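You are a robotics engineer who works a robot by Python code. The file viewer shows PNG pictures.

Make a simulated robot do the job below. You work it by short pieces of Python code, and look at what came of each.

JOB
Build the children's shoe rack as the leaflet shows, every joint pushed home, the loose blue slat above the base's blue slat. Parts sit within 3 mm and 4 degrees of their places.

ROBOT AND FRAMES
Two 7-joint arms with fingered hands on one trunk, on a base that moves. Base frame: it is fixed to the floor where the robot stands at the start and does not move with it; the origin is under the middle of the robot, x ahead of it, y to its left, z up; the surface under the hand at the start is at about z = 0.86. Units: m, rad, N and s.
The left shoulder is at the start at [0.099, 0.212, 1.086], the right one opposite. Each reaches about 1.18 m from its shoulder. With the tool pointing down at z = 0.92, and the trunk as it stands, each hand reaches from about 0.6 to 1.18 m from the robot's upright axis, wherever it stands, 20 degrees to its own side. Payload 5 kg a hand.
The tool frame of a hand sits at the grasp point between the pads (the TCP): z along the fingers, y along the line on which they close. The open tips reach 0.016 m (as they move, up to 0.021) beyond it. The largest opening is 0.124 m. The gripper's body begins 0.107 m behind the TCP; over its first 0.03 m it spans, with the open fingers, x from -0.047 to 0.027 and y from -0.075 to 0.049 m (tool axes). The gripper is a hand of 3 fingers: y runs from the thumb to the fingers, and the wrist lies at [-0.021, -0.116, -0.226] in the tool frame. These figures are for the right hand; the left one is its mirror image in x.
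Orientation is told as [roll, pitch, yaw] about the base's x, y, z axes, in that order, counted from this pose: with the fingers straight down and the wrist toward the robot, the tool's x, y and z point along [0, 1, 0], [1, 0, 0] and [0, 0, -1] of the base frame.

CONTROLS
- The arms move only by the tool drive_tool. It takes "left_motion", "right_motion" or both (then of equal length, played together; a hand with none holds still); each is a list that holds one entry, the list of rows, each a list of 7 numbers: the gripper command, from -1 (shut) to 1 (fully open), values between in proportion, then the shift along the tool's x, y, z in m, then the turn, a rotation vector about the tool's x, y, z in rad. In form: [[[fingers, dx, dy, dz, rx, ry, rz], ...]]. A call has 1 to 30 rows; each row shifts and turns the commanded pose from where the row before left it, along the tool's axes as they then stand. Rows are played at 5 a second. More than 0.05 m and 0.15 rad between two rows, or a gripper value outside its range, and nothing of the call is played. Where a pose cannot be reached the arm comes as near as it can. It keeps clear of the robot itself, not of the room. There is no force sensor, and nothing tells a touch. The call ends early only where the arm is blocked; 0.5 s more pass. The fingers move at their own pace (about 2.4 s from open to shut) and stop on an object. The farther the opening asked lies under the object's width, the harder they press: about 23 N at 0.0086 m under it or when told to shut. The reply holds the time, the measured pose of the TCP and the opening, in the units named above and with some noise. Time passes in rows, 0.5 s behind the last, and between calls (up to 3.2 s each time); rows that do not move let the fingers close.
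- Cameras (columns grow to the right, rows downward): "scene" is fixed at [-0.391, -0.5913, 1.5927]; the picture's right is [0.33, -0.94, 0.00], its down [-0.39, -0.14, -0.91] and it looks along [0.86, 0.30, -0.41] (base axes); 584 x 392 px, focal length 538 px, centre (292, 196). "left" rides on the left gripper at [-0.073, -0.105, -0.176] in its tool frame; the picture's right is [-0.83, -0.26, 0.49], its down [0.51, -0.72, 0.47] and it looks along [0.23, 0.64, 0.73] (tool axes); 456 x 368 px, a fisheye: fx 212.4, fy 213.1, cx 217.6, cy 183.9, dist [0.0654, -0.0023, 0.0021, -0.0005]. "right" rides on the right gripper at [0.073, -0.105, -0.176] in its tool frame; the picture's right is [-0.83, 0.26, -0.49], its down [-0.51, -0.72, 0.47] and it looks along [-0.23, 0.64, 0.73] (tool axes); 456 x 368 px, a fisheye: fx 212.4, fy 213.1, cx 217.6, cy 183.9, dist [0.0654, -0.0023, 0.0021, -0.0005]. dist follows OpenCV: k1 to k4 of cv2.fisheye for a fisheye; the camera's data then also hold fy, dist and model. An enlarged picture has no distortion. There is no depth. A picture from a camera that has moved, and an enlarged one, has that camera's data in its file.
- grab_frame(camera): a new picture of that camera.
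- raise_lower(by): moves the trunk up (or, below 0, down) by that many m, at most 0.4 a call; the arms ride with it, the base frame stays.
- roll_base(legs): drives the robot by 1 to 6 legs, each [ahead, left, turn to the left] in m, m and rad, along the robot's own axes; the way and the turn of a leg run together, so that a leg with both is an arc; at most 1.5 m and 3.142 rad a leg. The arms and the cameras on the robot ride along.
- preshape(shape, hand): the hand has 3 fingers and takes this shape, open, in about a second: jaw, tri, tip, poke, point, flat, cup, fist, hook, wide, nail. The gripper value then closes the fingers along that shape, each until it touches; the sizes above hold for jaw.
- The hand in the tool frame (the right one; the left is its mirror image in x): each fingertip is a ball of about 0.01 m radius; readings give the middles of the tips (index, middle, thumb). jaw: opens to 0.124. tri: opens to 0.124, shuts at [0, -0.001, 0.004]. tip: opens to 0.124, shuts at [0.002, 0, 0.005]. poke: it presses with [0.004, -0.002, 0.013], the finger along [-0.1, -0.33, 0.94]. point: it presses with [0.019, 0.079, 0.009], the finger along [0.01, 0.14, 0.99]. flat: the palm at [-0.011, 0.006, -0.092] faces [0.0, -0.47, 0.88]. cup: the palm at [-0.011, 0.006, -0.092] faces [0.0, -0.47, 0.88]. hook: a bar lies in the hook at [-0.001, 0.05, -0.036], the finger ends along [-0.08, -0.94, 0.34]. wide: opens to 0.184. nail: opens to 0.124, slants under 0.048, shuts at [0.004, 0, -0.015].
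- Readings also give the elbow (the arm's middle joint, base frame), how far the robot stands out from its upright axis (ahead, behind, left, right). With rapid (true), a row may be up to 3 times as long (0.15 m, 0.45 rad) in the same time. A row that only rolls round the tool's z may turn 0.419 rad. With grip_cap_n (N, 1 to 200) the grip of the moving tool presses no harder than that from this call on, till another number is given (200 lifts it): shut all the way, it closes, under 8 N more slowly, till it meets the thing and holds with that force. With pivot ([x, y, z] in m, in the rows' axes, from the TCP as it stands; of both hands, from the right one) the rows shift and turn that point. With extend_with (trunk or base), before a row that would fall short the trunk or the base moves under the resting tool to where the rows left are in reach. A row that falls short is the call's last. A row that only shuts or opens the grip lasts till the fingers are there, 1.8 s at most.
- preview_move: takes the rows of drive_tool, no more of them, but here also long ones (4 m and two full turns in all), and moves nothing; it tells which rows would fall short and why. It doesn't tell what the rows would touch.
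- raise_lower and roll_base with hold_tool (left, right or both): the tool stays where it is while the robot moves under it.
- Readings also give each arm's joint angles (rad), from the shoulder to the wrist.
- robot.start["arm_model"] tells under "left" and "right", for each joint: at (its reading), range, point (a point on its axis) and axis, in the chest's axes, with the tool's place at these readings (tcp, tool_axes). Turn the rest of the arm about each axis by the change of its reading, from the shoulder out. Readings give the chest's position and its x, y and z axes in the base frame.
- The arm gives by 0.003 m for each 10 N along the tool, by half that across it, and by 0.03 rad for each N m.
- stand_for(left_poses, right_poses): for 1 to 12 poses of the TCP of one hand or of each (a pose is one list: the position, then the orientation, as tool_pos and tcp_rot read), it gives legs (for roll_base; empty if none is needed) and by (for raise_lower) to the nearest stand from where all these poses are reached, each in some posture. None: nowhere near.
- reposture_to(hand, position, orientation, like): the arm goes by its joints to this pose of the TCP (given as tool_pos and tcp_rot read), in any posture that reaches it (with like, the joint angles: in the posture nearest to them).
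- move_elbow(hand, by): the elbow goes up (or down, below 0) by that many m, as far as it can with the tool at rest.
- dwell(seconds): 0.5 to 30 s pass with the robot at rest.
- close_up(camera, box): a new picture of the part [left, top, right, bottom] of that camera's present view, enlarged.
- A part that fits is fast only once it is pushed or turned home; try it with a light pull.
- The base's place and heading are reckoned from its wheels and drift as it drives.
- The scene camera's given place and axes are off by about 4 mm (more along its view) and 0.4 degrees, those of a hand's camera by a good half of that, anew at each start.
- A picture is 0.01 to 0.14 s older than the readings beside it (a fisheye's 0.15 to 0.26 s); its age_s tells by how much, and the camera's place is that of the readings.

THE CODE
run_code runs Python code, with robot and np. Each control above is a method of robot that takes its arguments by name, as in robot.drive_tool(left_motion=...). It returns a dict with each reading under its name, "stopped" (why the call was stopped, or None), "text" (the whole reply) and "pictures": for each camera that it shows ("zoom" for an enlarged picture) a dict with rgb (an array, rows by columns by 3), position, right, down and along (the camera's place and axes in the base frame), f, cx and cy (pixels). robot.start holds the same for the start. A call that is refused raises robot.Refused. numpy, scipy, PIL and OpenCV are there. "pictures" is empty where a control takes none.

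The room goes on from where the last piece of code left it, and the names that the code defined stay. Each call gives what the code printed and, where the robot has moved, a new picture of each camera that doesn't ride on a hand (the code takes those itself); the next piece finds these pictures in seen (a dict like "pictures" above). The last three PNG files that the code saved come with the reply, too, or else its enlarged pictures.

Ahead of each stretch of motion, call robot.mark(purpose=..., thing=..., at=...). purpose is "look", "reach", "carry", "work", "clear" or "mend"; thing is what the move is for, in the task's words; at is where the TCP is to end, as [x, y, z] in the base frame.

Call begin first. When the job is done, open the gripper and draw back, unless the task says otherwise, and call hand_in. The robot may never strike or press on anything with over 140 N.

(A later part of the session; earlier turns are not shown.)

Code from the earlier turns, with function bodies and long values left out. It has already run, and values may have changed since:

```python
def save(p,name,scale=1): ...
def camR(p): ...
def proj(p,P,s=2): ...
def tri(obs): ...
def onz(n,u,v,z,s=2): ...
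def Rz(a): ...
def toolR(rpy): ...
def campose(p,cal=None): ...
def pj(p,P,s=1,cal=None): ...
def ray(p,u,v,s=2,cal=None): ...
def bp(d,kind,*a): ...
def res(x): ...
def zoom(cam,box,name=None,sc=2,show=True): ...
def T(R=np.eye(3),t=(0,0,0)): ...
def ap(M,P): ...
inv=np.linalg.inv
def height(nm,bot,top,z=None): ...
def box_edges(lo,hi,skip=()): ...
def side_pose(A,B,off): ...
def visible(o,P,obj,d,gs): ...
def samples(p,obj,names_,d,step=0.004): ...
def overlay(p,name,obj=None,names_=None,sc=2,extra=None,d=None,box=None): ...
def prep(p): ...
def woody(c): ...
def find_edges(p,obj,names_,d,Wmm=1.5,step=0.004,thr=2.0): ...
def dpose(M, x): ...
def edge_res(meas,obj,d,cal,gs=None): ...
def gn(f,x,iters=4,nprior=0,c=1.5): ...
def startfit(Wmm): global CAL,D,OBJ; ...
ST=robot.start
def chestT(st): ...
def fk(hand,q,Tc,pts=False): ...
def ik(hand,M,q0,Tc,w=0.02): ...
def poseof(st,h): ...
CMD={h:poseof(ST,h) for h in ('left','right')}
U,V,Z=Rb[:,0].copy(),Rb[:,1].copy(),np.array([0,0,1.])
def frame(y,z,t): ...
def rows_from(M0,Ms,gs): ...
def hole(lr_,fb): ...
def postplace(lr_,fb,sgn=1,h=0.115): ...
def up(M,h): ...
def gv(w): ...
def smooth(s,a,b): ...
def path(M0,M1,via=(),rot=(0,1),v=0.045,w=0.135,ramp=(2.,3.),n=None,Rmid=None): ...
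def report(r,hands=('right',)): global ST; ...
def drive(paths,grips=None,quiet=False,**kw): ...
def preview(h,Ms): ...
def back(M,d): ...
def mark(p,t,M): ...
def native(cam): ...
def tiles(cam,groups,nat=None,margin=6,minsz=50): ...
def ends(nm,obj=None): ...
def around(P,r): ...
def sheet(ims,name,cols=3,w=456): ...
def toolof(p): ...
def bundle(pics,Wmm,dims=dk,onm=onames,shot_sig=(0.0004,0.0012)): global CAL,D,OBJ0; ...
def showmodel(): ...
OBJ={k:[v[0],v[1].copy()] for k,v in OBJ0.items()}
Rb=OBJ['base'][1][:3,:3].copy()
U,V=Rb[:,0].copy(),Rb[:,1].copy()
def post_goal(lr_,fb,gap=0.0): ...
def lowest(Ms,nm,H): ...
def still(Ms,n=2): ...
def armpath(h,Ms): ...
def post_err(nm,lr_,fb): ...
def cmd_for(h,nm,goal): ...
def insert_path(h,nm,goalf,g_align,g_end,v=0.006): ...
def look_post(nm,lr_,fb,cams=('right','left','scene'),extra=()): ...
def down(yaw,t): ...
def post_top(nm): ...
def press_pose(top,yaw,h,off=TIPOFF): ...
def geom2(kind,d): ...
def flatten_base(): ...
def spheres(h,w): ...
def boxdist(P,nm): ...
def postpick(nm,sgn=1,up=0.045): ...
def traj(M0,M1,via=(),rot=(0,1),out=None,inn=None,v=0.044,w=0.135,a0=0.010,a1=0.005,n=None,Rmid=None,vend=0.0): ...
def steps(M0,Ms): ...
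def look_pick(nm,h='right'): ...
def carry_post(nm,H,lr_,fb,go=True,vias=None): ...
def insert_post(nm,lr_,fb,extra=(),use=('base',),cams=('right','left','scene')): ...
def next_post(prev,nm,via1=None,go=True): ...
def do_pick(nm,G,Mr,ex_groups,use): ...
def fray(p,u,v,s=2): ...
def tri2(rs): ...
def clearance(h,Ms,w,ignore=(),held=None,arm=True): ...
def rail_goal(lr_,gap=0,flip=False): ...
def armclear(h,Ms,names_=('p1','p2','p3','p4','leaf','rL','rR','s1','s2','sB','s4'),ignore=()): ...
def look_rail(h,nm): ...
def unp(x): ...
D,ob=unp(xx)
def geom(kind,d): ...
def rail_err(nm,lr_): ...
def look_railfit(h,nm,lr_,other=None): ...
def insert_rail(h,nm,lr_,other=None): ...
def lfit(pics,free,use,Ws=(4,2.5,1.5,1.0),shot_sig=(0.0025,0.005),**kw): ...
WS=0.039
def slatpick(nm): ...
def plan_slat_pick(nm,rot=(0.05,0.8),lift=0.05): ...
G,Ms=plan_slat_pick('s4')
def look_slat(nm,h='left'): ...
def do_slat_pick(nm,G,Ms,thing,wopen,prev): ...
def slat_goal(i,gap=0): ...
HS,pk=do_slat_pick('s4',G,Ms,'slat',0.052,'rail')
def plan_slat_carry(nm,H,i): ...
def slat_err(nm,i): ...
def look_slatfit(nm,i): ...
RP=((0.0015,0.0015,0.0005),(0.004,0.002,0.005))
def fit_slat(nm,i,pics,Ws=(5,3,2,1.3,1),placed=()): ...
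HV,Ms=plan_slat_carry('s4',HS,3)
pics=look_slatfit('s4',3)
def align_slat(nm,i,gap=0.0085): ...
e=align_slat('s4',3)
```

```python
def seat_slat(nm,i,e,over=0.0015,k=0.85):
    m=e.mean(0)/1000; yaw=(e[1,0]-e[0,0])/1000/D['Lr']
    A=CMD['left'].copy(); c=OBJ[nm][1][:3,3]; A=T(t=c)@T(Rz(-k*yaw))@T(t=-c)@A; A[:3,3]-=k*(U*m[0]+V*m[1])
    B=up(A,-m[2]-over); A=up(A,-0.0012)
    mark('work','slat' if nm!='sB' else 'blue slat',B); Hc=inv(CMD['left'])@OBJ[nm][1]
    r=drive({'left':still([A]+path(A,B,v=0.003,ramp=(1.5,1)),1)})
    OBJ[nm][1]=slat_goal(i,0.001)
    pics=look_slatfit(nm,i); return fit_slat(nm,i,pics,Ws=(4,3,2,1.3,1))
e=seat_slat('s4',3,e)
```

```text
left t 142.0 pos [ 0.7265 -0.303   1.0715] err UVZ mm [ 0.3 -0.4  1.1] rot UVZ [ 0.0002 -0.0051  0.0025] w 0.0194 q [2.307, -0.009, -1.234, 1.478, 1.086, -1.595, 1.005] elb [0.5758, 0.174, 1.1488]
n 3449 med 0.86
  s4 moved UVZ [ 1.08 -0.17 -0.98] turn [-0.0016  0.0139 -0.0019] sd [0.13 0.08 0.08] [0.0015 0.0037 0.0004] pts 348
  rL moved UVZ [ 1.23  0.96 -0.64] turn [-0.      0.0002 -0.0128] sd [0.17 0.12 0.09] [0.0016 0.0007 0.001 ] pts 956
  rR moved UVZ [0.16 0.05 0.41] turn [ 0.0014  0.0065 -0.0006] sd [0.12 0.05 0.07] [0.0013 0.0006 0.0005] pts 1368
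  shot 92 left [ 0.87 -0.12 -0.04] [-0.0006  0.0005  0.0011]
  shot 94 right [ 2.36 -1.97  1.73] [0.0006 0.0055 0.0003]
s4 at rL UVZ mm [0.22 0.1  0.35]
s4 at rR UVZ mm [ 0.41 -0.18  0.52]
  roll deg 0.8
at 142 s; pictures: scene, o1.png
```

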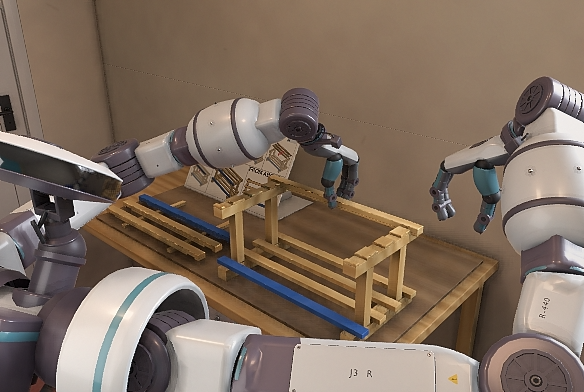

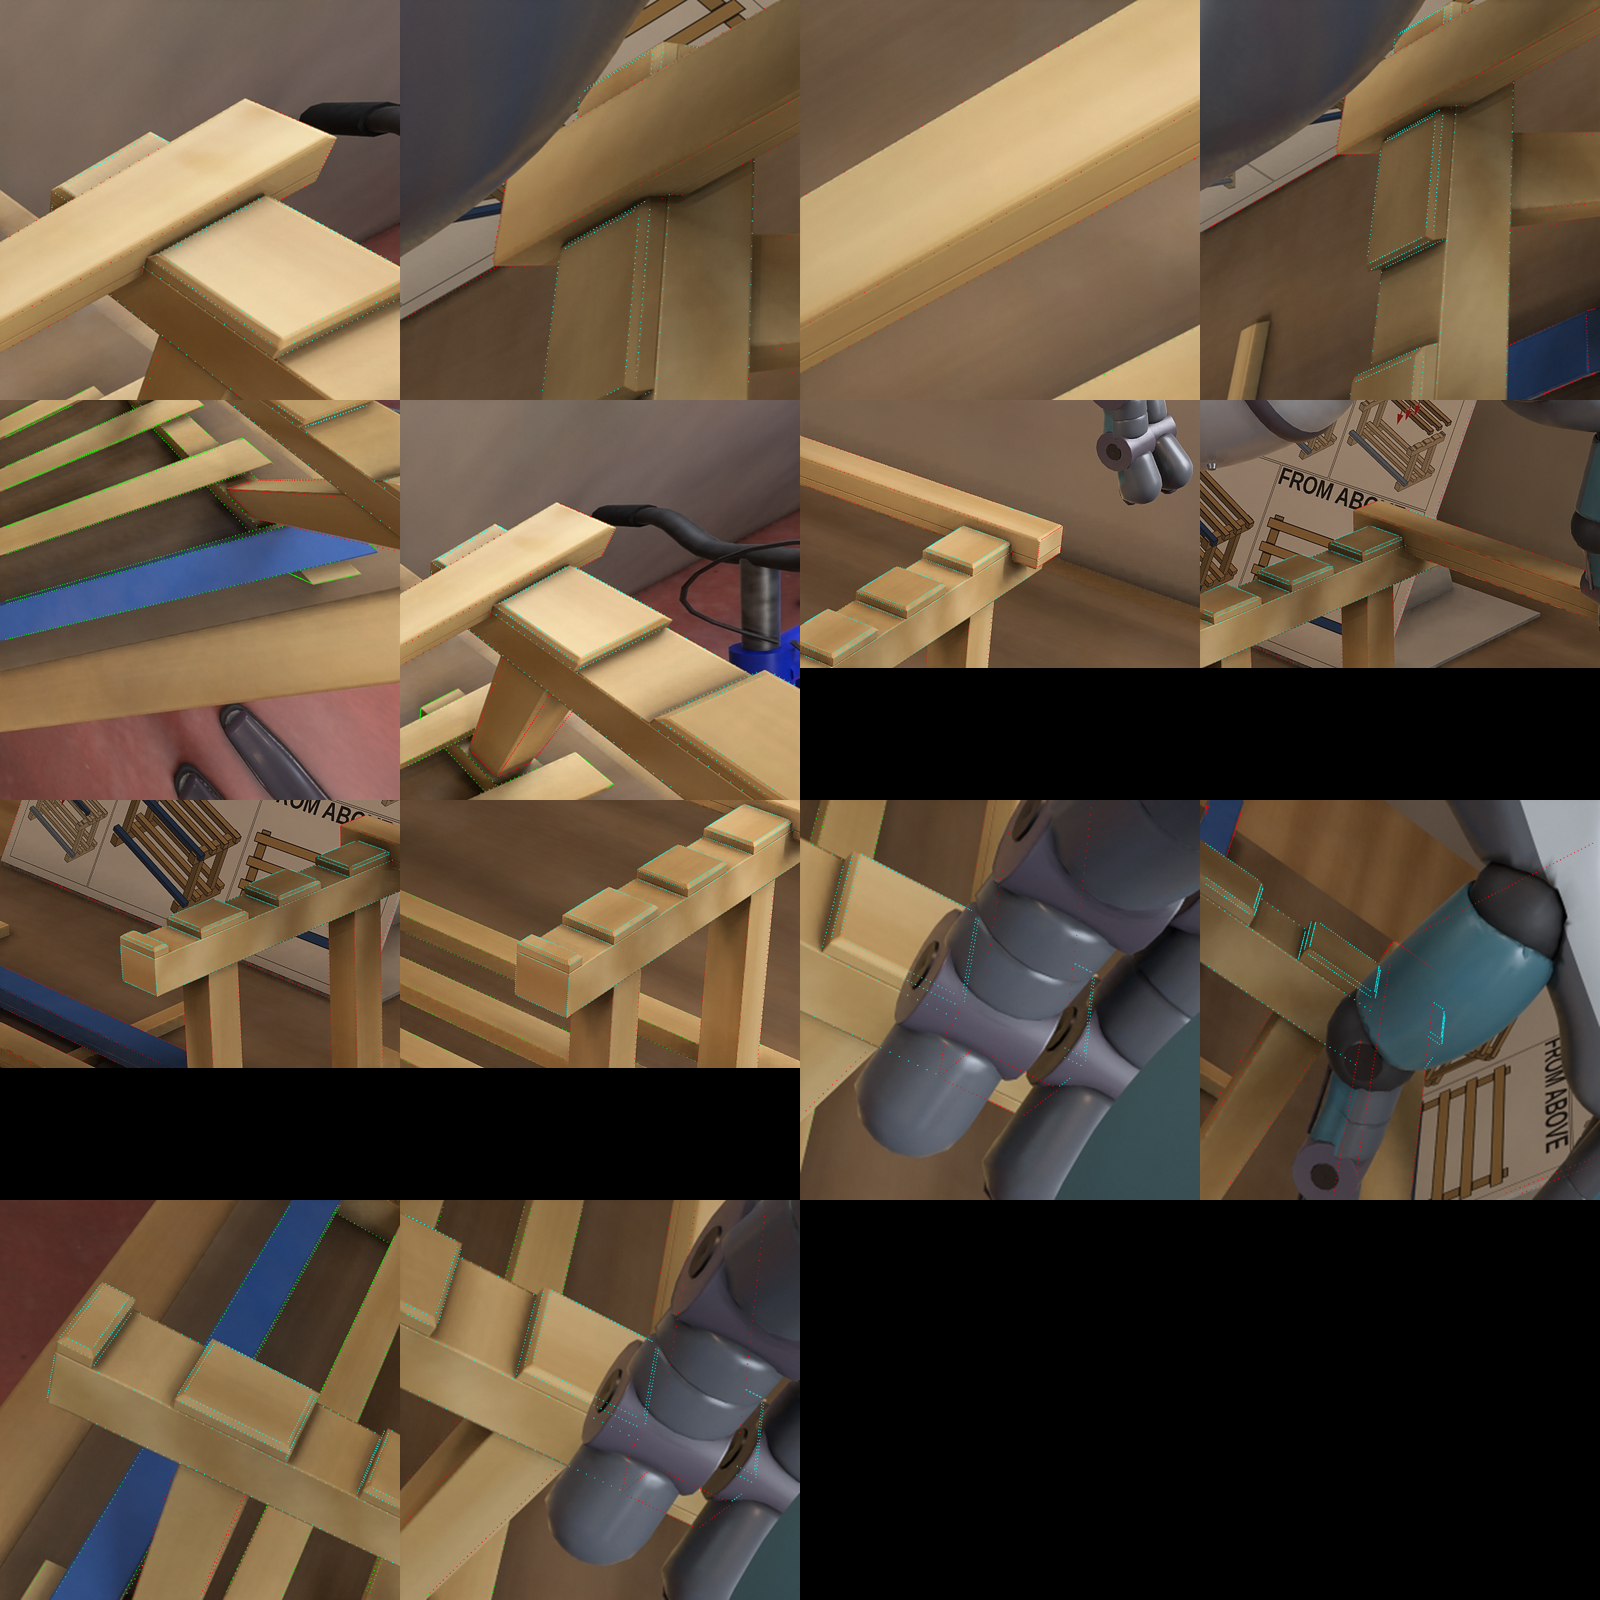

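```python
def plan_slat_pick(nm):
    G=slatpick(nm); M0=CMD['left']; P0=M0[:3,3]; P1=G[:3,3]
    Ms=traj(M0,G,out=Z*0.022,inn=Z*0.05,via=[P0+Z*0.075,P0*[.6,.6,0]+P1*[.4,.4,0]+Z*1.16,P1*[1,1,0]+Z*1.18,P1*[1,1,0]+Z*1.08])
    steps(M0,Ms); clearance('left',Ms[3:-4],WS,arm=False); armclear('left',Ms); return G,Ms
G,Ms=plan_slat_pick('s2')
HS,pk=do_slat_pick('s2',G,Ms,'slat',WS,'slat')
g=tiles('scene',[around(ap(OBJ[n][1],[x,0,0.0]),0.06) for n in ('rL','rR') for x in (-0.07,0.07)],minsz=66)+tiles('right',[around(ap(OBJ['rR'][1],[x,0,0.02]),0.05) for x in (-0.07,0.0)]+[around(hole(-1,-1),0.06),ends('rL')])
lfit(g,{'rL':RP,'rR':((0.0015,0.0015,0.001),(0.004,0.008,0.005)),'s4':(0.001,(0.004,0.02,0.004))},['base'],Ws=(2,1.3,1)); slat_err('s4',3); rail_err('rL',1); rail_err('rR',-1)
HV,Ms=plan_slat_carry('s2',HS,2)
```

```text
24 [0.005 0.013 0.02  0.028 0.036 0.043 0.043 0.043 0.043 0.043 0.043 0.043 0.043 0.043 0.043 0.042 0.037 0.032 0.028 0.023 0.018 0.013 0.008 0.003]
left clear {'s4': (0.029, 0, 0), 's1': (0.0273, 16, 2), 's2': (0.0243, 16, 2), 'sB': (0.0254, 16, 0)} ik None
left arm clear {}
left t 148.5 pos [0.7971 0.2178 0.8997] err UVZ mm [-1.3 -2.   5.2] rot UVZ [ 0.004  -0.013   0.0032] w 0.0388 q [1.88, 0.949, -1.07, 1.878, 1.155, -1.264, 0.487] elb [0.3923, 0.5816, 1.006]
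left t 149.8 pos [0.7973 0.2185 0.8986] err UVZ mm [-1.4 -1.3  4.1] rot UVZ [ 0.004  -0.013   0.0032] w 0.0209 q [1.878, 0.951, -1.07, 1.88, 1.154, -1.262, 0.489] elb [0.3914, 0.5851, 1.0048]
[[-0.0085, 0.0182, 0.0051], [0.0152, 0.0183, 0.0039], [0.0003, -0.0228, 0.0044]]
n 956 med 0.5
  s2 moved UVZ [-2.38  0.29 -0.11] turn [ 0.0003 -0.0071  0.0069] sd [0.12 0.11 0.09] [0.0013 0.0032 0.0004] pts 356
  shot 95 left [-1.31 -1.83 -0.87] [ 0.0015 -0.0017  0.0016]
[[ 0.0037  1.      0.0036  0.0025]
 [ 1.     -0.0037  0.0059 -0.004 ]
 [ 0.0059  0.0036 -1.      0.0135]
 [ 0.      0.      0.      1.    ]]
n 3068 med 0.81
  rL moved UVZ [-0.34  0.11 -0.  ] turn [-0.0001 -0.0008  0.0032] sd [0.14 0.11 0.08] [0.0016 0.0007 0.001 ] pts 948
  rR moved UVZ [-0.39 -0.17 -0.32] turn [-0.0037 -0.0064  0.0026] sd [0.12 0.06 0.08] [0.0014 0.0007 0.0006] pts 1126
  s4 moved UVZ [ 0.37  0.74 -0.25] turn [ 0.0003 -0.0134  0.0006] sd [0.42 0.13 0.21] [0.0017 0.0041 0.0009] pts 187
  shot 98 right [-0.42 -0.21 -0.27] [-0.0003 -0.0038  0.0002]
s4 at rL UVZ mm [0.82 0.43 0.1 ]
s4 at rR UVZ mm [ 1.42  0.39 -0.08]
  roll deg 0.03
rL p1 mortise - post shoulder UVZ mm [0.32 0.26 0.38]
rL p2 mortise - post shoulder UVZ mm [0.91 0.17 0.46]
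  turn UVZ deg [-0.07  0.04 -0.03]
rR p3 mortise - post shoulder UVZ mm [ 0.72  0.24 -0.04]
rR p4 mortise - post shoulder UVZ mm [1.16 0.54 0.07]
  turn UVZ deg [-0.26  0.02  0.14]
24 [0.006 0.014 0.021 0.029 0.036 0.042 0.043 0.042 0.043 0.043 0.043 0.043 0.043 0.043 0.043 0.041 0.036 0.031 0.026 0.022 0.017 0.012 0.008 0.003]
left clear {'rL': (0.0329, 16, 'held'), 'rR': (0.033, 16, 'held'), 's4': (0.0372, 16, 1), 'p2': (0.0465, 16, 'held'), 'p4': (0.0461, 16, 'held')} ik None
left arm clear {}
at 150 s; pictures: scene, o1.png
```

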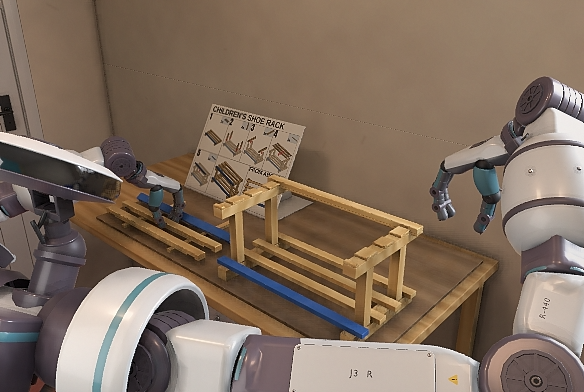

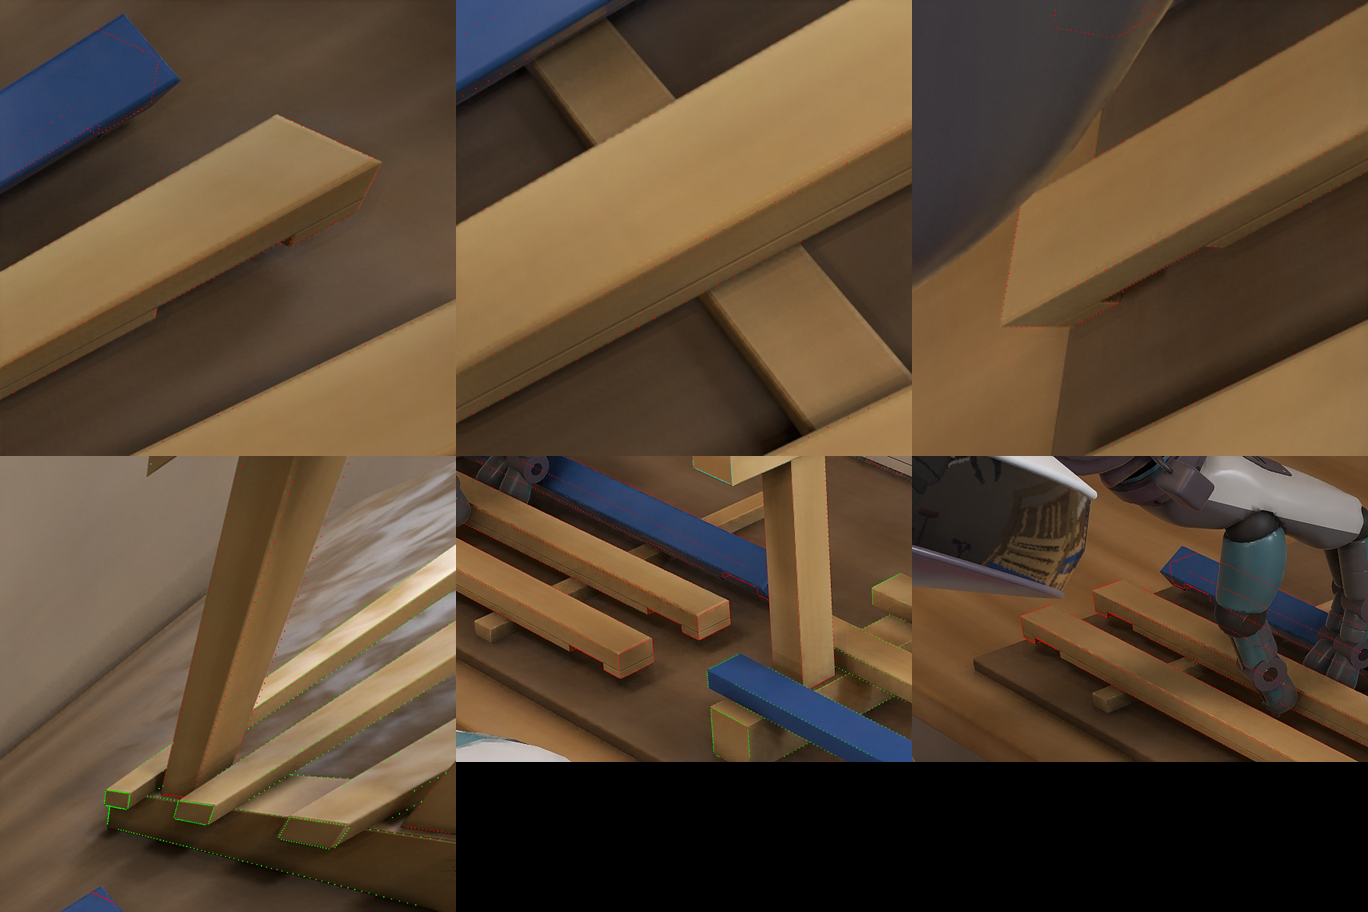

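```python
c=OBJ['s2'][1][:3,3]
g=tiles('scene',[around(c+U*0.03,0.07),around(ap(OBJ['sB'][1],[0,0.2,0]),0.04)],minsz=50)+tiles('left',[around(c+U*0.03,0.05),around(ap(OBJ['sB'][1],[0,-0.17,0]),0.05)])+tiles('right',[around(c+U*0.03,0.07),around(ap(OBJ['sB'][1],[0,-0.2,0]),0.04)],minsz=25)
sheet([overlay(p,None) for p in g],'o1.png',cols=2,w=760)
```

```text
at 150 s; pictures: none, as the robot has not moved
```

View /workdir/runs/start0/o1.png

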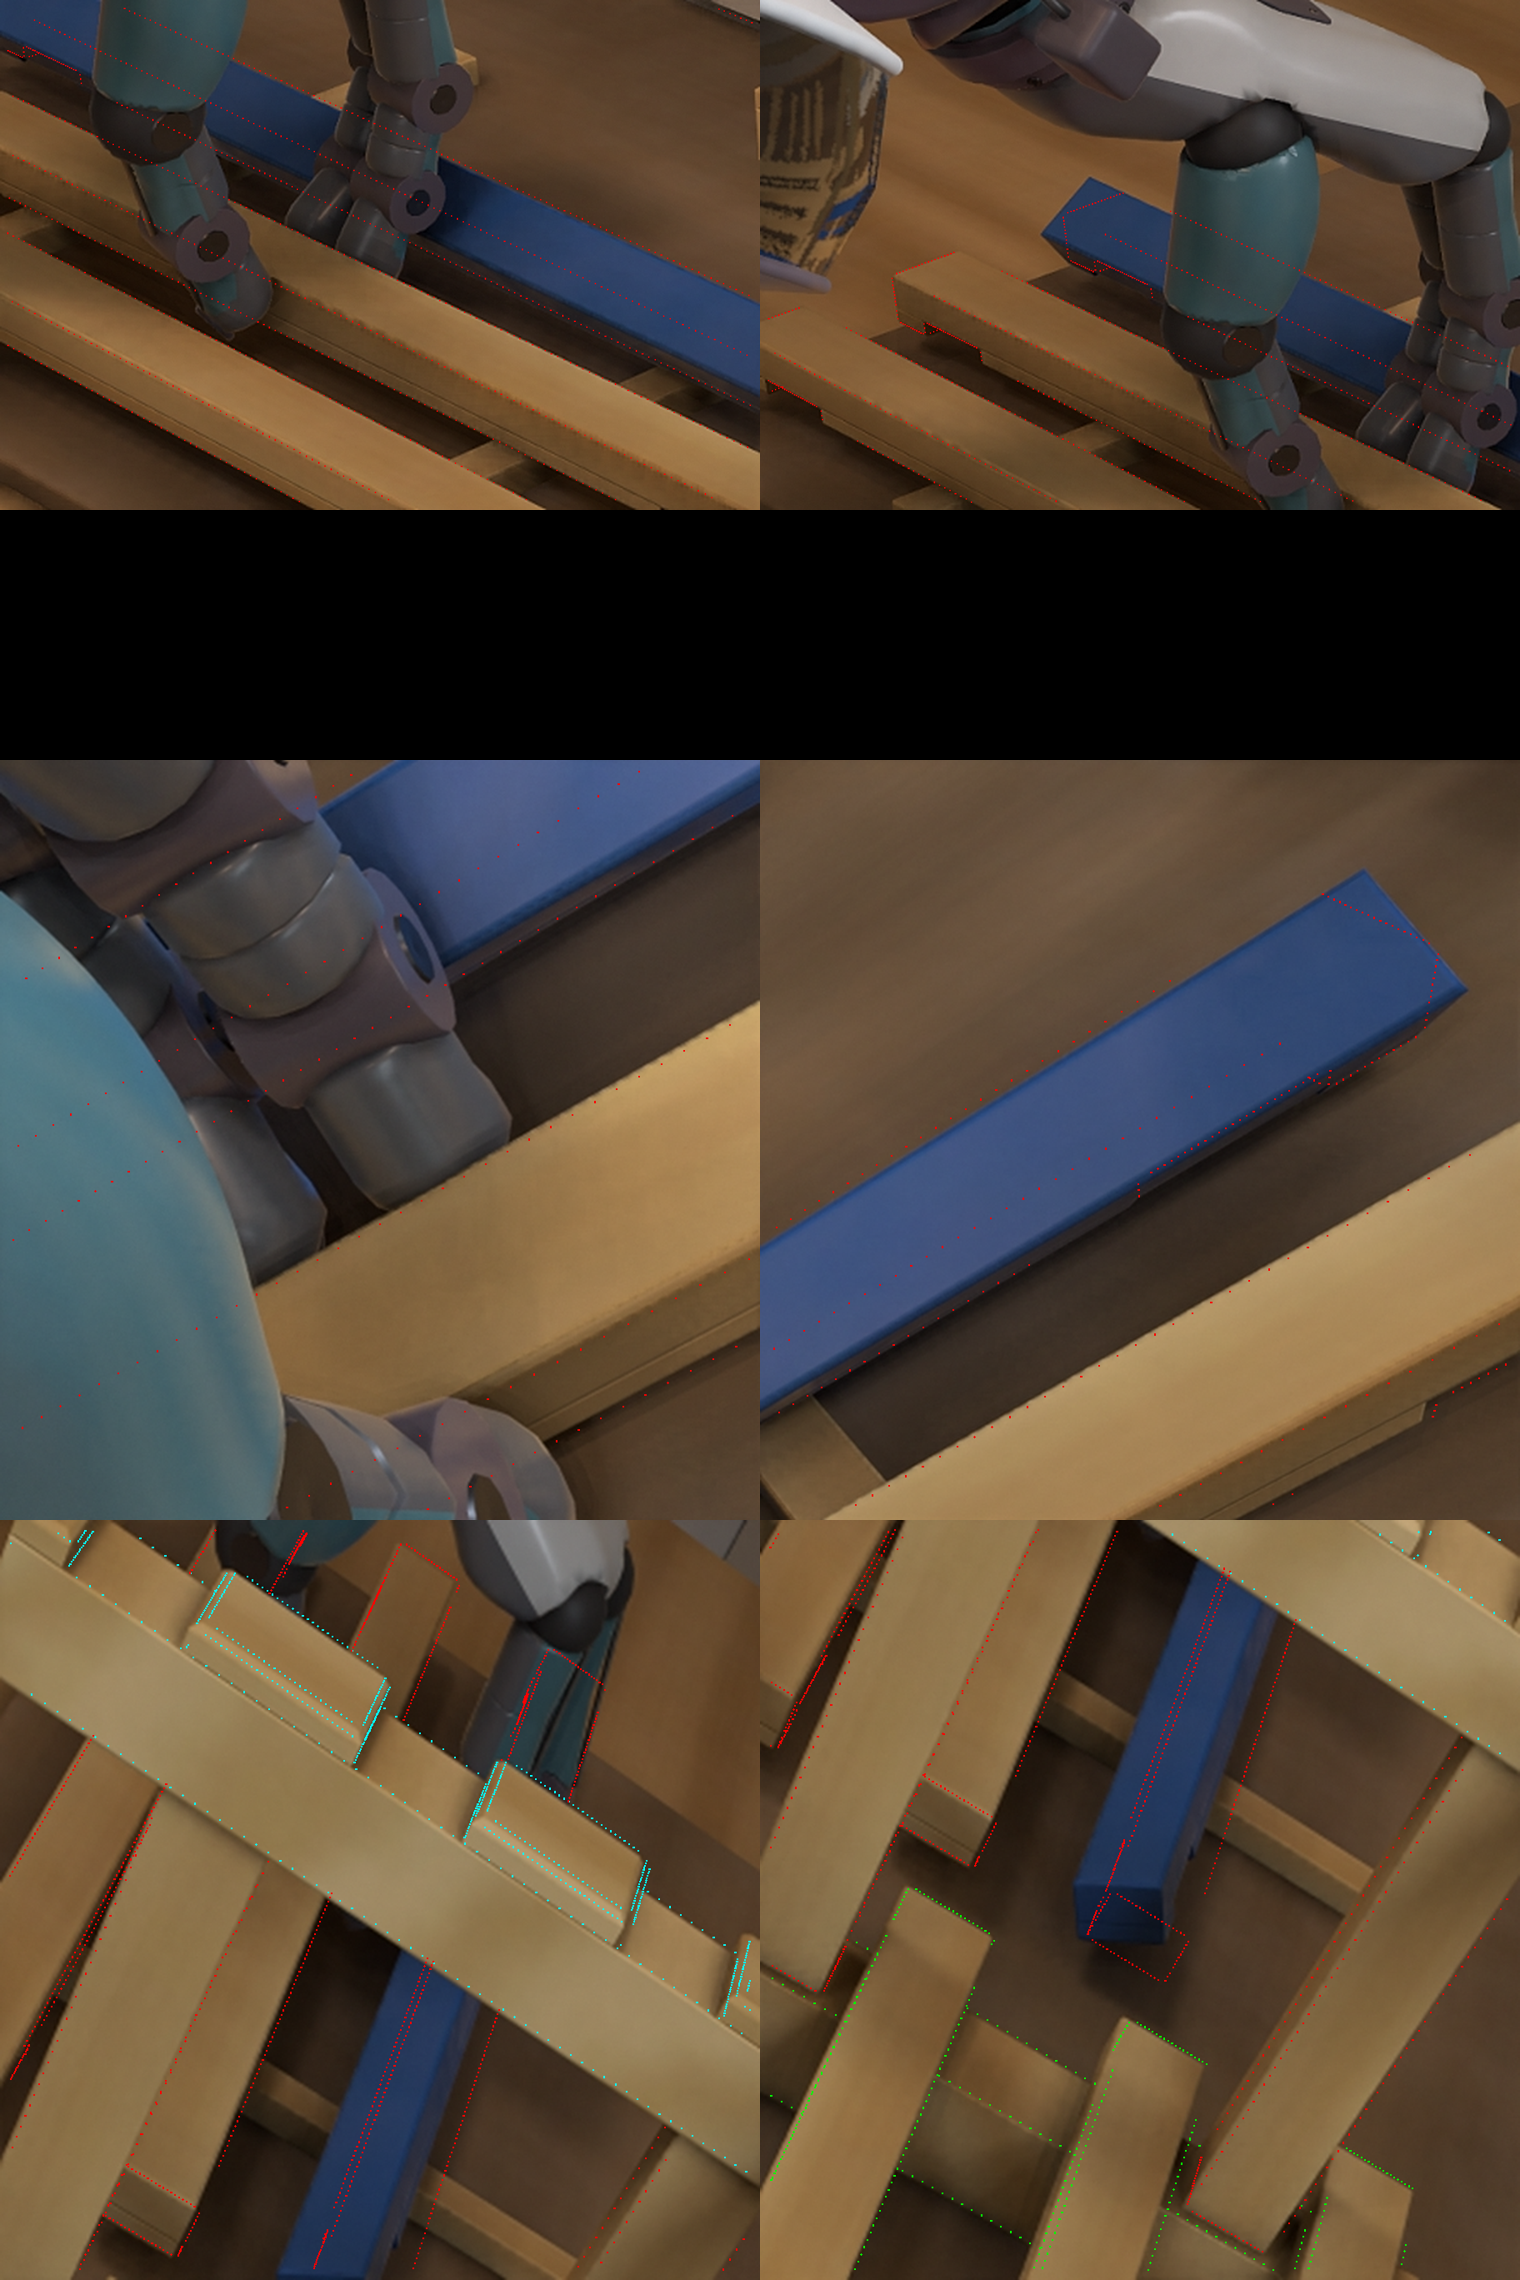

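```python
def plan_slat_carry(nm,H,i,a0=0.010):
    HV=slat_goal(i,0.019)@inv(H); M0=CMD['left']; P0=M0[:3,3]; P1=HV[:3,3]
    Ms=traj(M0,HV,out=Z*0.10,inn=Z*0.010,via=[P0*[1,1,0]+Z*1.15,P0*[1,1,0]+Z*1.175,P1*[1,1,0]+Z*1.145+V*0.05,P1*[1,1,0]+Z*1.13],a0=a0)
    steps(M0,Ms); clearance('left',Ms[4:-4],0.024,held=(nm,H),arm=False); armclear('left',Ms); return HV,Ms
HV,Ms=plan_slat_carry('s2',HS,2,a0=0.005)
mark('carry','slat',up(HV,-0.019))
r=drive({'left':still(Ms,2)})
OBJ['s2'][1]=poseof(ST,'left')@HS
pics=look_slatfit('s2',2); e=fit_slat('s2',2,pics)
g=tiles('scene',[around(ap(OBJ['sB'][1],[0,y,0]),0.06) for y in (-0.17,0,0.17)],minsz=66)+tiles('left',[ends('sB')])+tiles('right',[around(ap(OBJ['sB'][1],[0,-0.18,0]),0.07)])
sheet([overlay(p,None) for p in g],'o2.png',cols=3,w=520)
```

```text
26 [0.004 0.008 0.013 0.018 0.022 0.027 0.032 0.036 0.04  0.042 0.042 0.042 0.042 0.042 0.042 0.042 0.042 0.04  0.035 0.031 0.026 0.021 0.017 0.012 0.007 0.003]
left clear {'sB': (0.0487, 0, 0), 'rL': (0.0351, 17, 'held'), 'rR': (0.0352, 17, 'held'), 's4': (0.0388, 17, 1), 'p2': (0.0484, 17, 'held'), 'p4': (0.0481, 17, 'held')} ik None
left arm clear {}
left t 155.5 pos [ 0.6727 -0.2802  1.0964] err UVZ mm [1.2 0.8 0.9] rot UVZ [ 0.0006 -0.0021 -0.    ] w 0.0197 q [2.382, 0.054, -1.257, 1.641, 1.164, -1.63, 1.134] elb [0.5693, 0.203, 1.1815]
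n 4050 med 0.85
  s2 moved UVZ [ 2.98 -1.47 -1.13] turn [-0.0185  0.0113  0.0042] sd [0.12 0.07 0.08] [0.0013 0.0031 0.0003] pts 635
  rL moved UVZ [ 0.81  0.85 -0.42] turn [-0.001  -0.001  -0.0018] sd [0.13 0.11 0.08] [0.0016 0.0007 0.001 ] pts 963
  rR moved UVZ [0.14 0.03 0.03] turn [ 0.0002 -0.0017 -0.0013] sd [0.1  0.05 0.06] [0.0013 0.0006 0.0005] pts 1425
  shot 102 left [ 0.92 -2.06 -1.53] [-0.0005 -0.0002  0.0019]
  shot 104 right [ 1.72 -1.72  1.39] [-0.0001 -0.0012  0.0006]
s2 at rL UVZ mm [ 2.6  -1.37 15.78]
s2 at rR UVZ mm [ 4.9  -0.69 22.14]
  roll deg 0.52
at 156 s; pictures: scene, o1.png, o2.png
```

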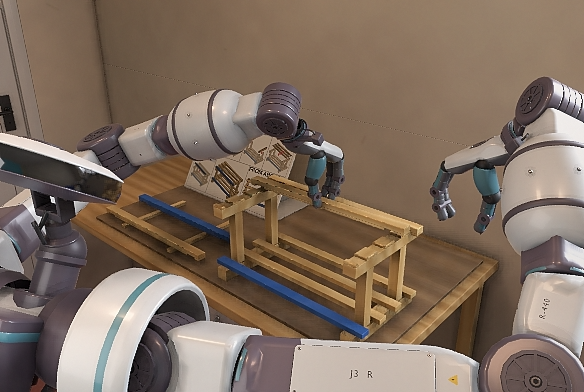

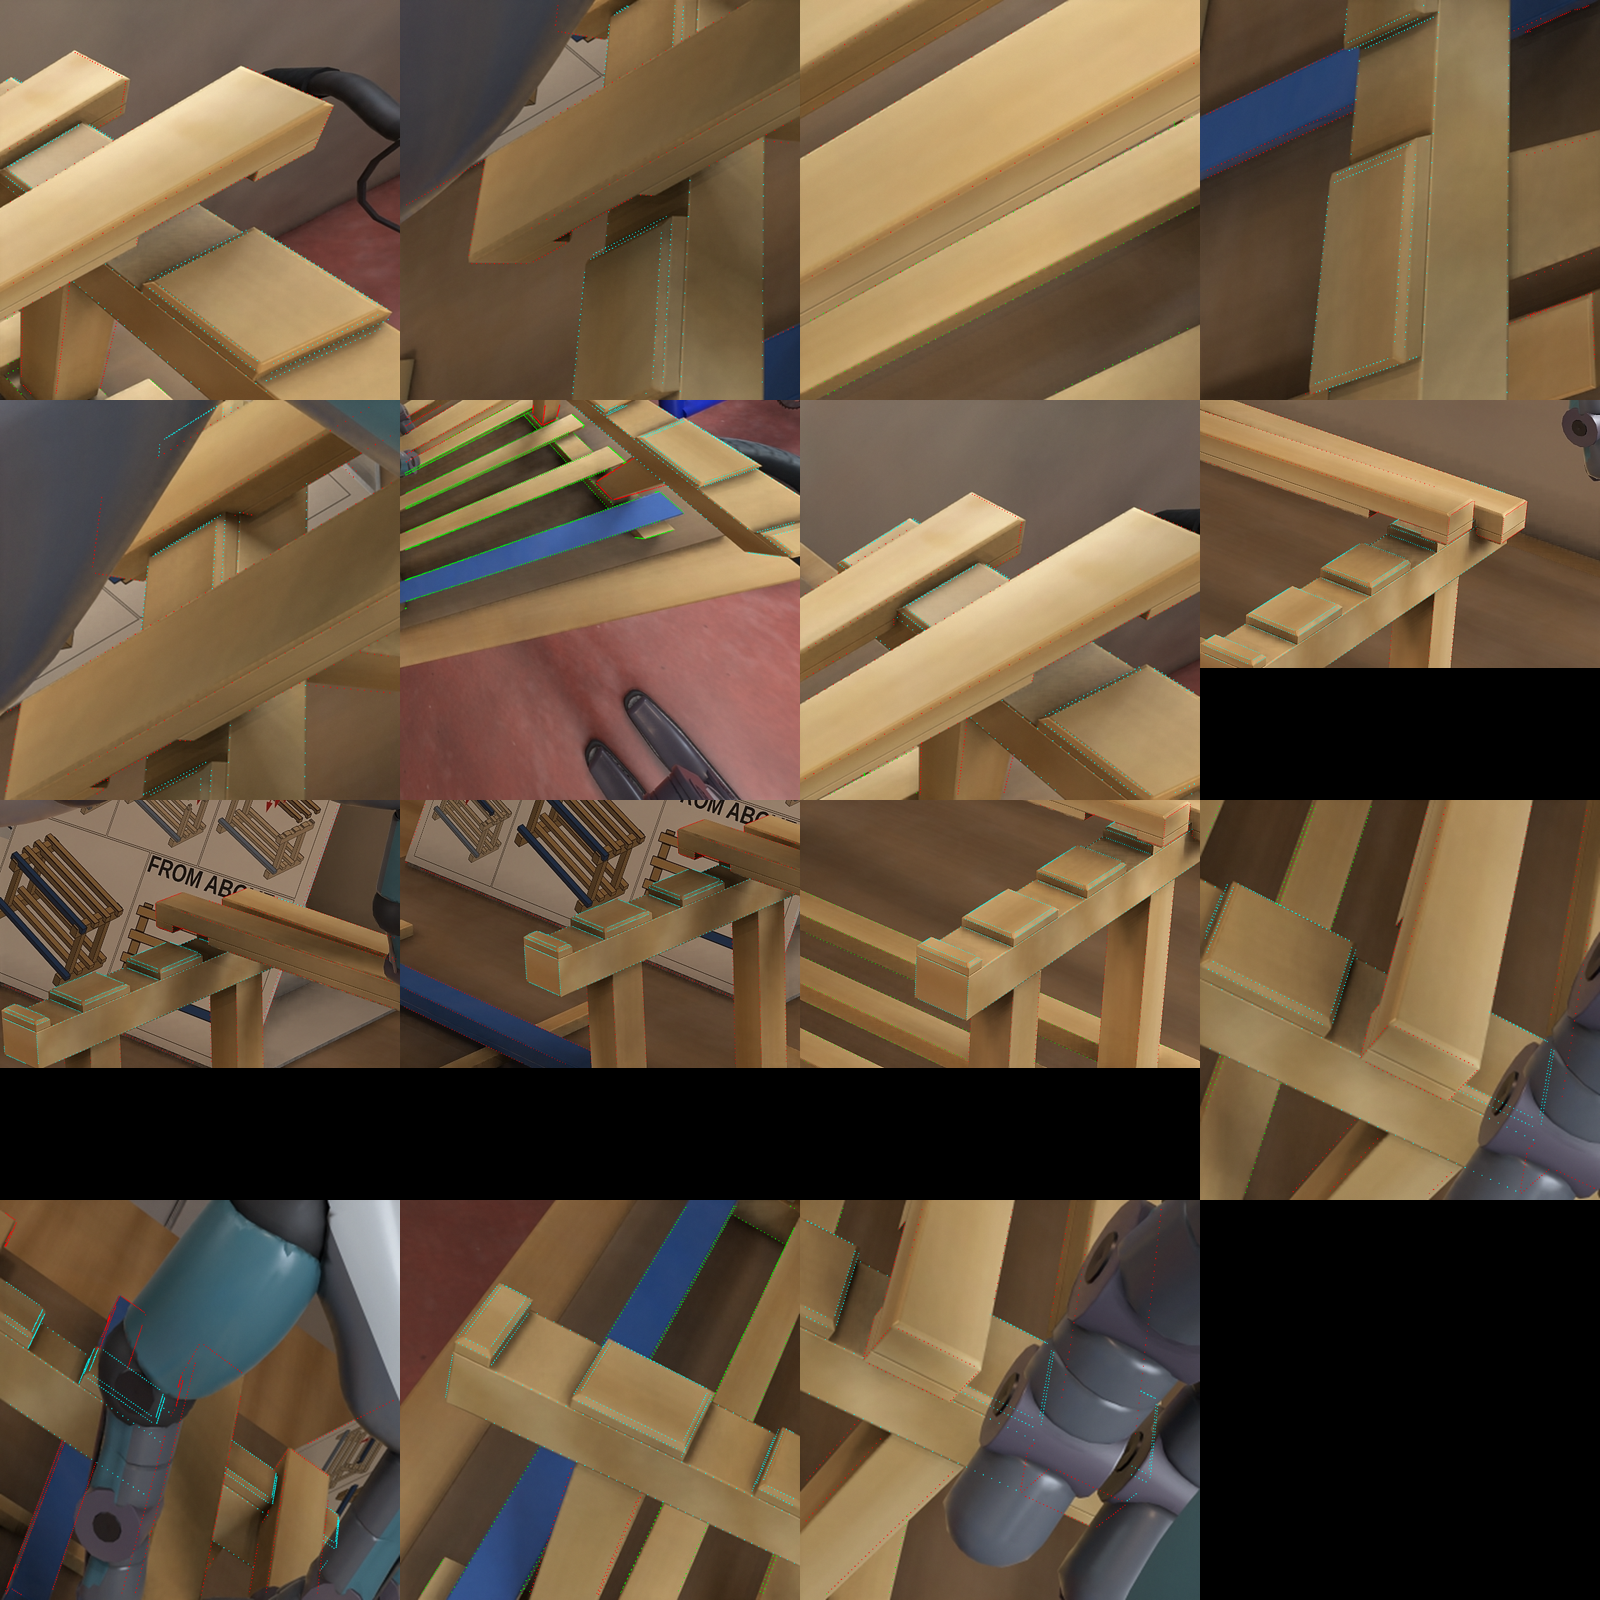

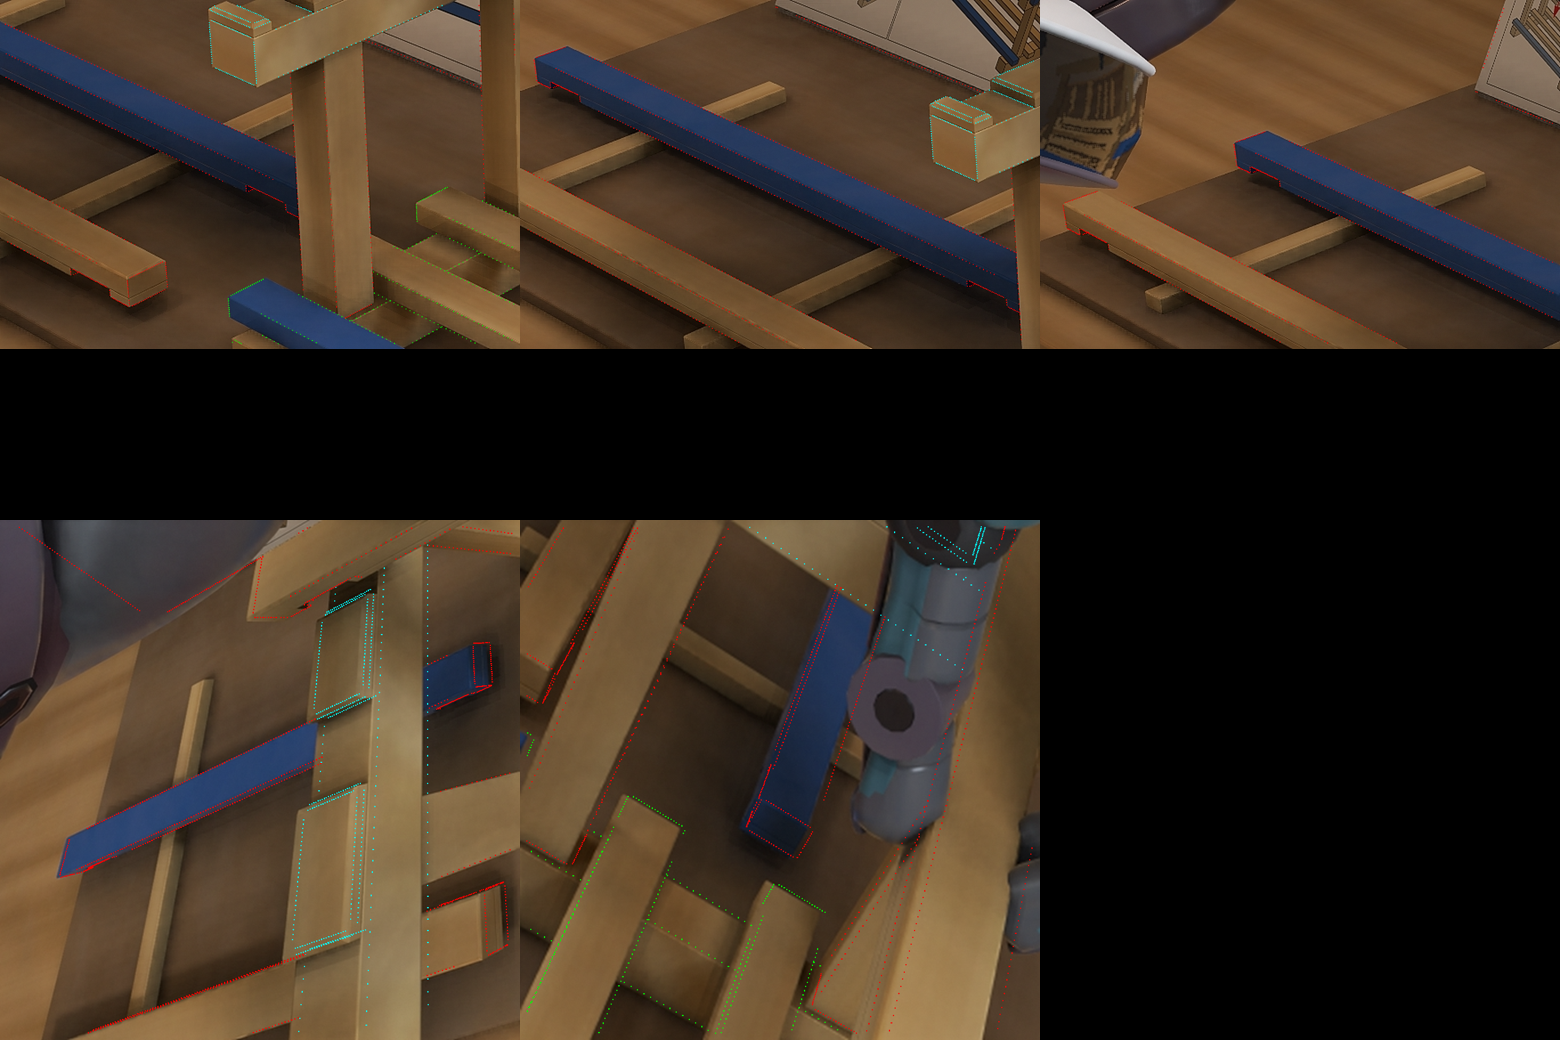

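```python
Mt=poseof(ST,'left'); c=Mt[:3,3]
g=tiles('scene',[around(c+Z*0.01,0.05)],minsz=50)+tiles('right',[around(c+Z*0.01,0.06)],minsz=25)
for p in g: 
    if p['cam']=='right': p['corr']=[q for q in pics if q['cam']=='right'][0]['corr']
grid=ap(Mt,np.array([[-0.019,y,z] for y in (0.02,0.03,0.04,0.05) for z in (0.01,0,-0.01,-0.02)]+[[-0.012,-y,z] for y in (0.03,0.04,0.05) for z in (0.01,0,-0.01,-0.02)]))
sheet([overlay(p,None,extra=grid) for p in g],'o3.png',cols=2,w=800); print(ST['left_fingertips'], inv(Mt)@OBJ['s2'][1])
```

```text
[[-0.0092, 0.0172, 0.0035], [0.0167, 0.0181, 0.0039], [0.0001, -0.0194, 0.0026]] [[ 0.0078  0.9997  0.0223  0.0011]
 [ 0.9998 -0.0082  0.017  -0.001 ]
 [ 0.0171  0.0222 -0.9996  0.0146]
 [ 0.      0.      0.      1.    ]]
at 156 s; pictures: o3.png
```

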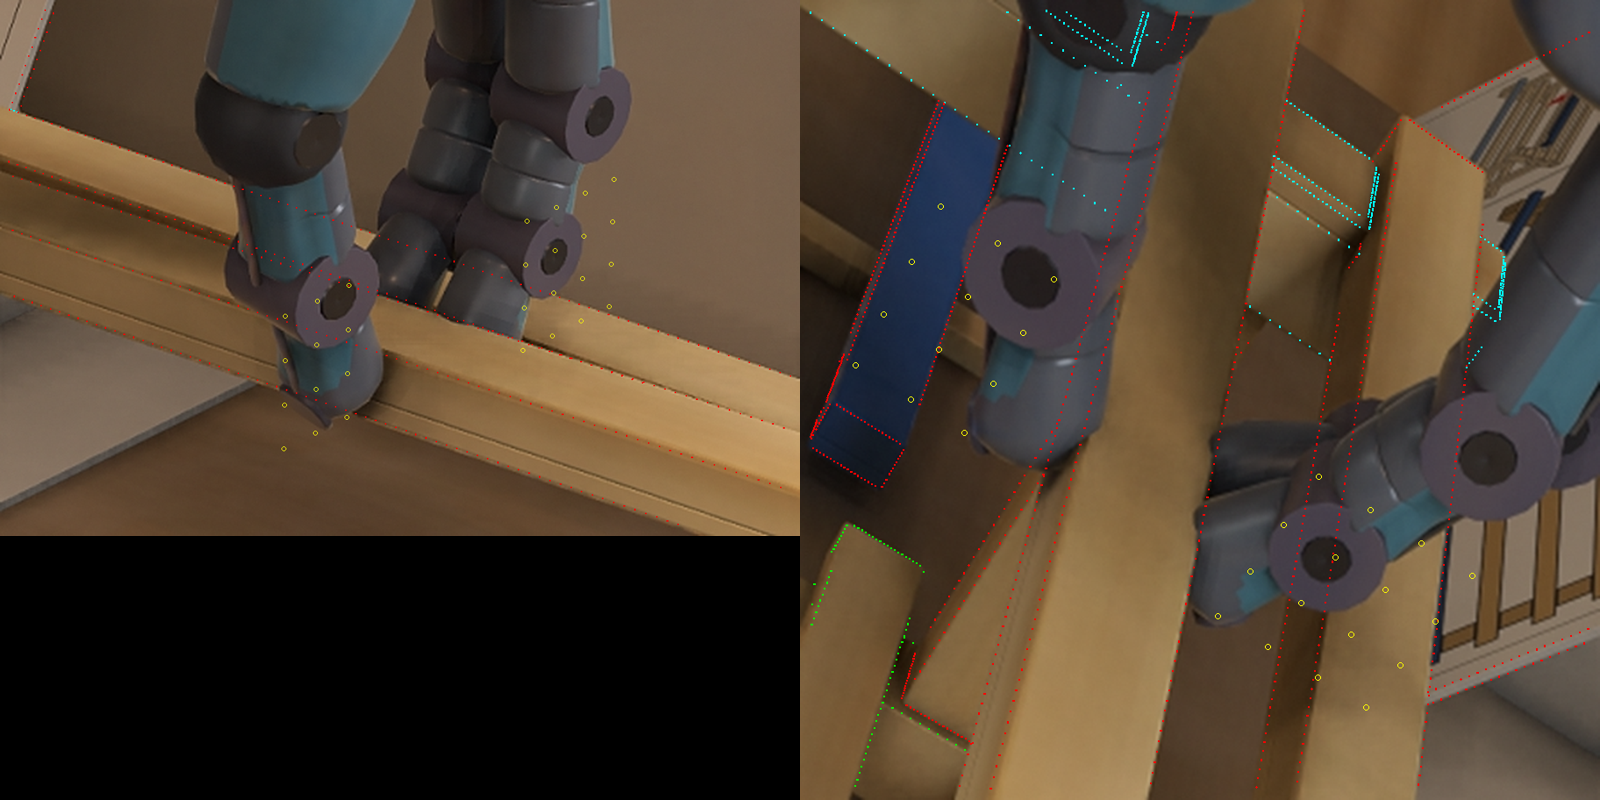

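```python
e=align_slat('s2',2)
```

```text
left t 156.6 pos [ 0.6674 -0.2785  1.0842] err UVZ mm [-0.5 -0.4 -0.8] rot UVZ [-0.0022  0.0019  0.0081] w 0.0197 q [2.375, 0.059, -1.269, 1.669, 1.148, -1.637, 1.148] elb [0.5704, 0.2059, 1.175]
n 3564 med 0.82
  s2 moved UVZ [-1.21  0.7  -0.22] turn [-0.0009 -0.001   0.0053] sd [0.13 0.07 0.08] [0.0013 0.003  0.0003] pts 619
  rL moved UVZ [-0.32 -0.67  0.28] turn [-0.001  -0.0004 -0.001 ] sd [0.15 0.11 0.08] [0.0015 0.0007 0.001 ] pts 985
  rR moved UVZ [ 0.23  0.12 -0.14] turn [ 0.0009  0.0001 -0.0003] sd [0.11 0.05 0.07] [0.0013 0.0006 0.0005] pts 1456
  shot 110 left [ 0.84 -0.73 -0.35] [-0.0043 -0.0029 -0.0001]
  shot 112 right [ 0.99 -0.81 -1.34] [ 0.0026 -0.0035  0.    ]
s2 at rL UVZ mm [-1.89  1.06  7.83]
s2 at rR UVZ mm [-0.43  0.92  8.59]
  roll deg -0.06
at 157 s; pictures: scene, o1.png
```

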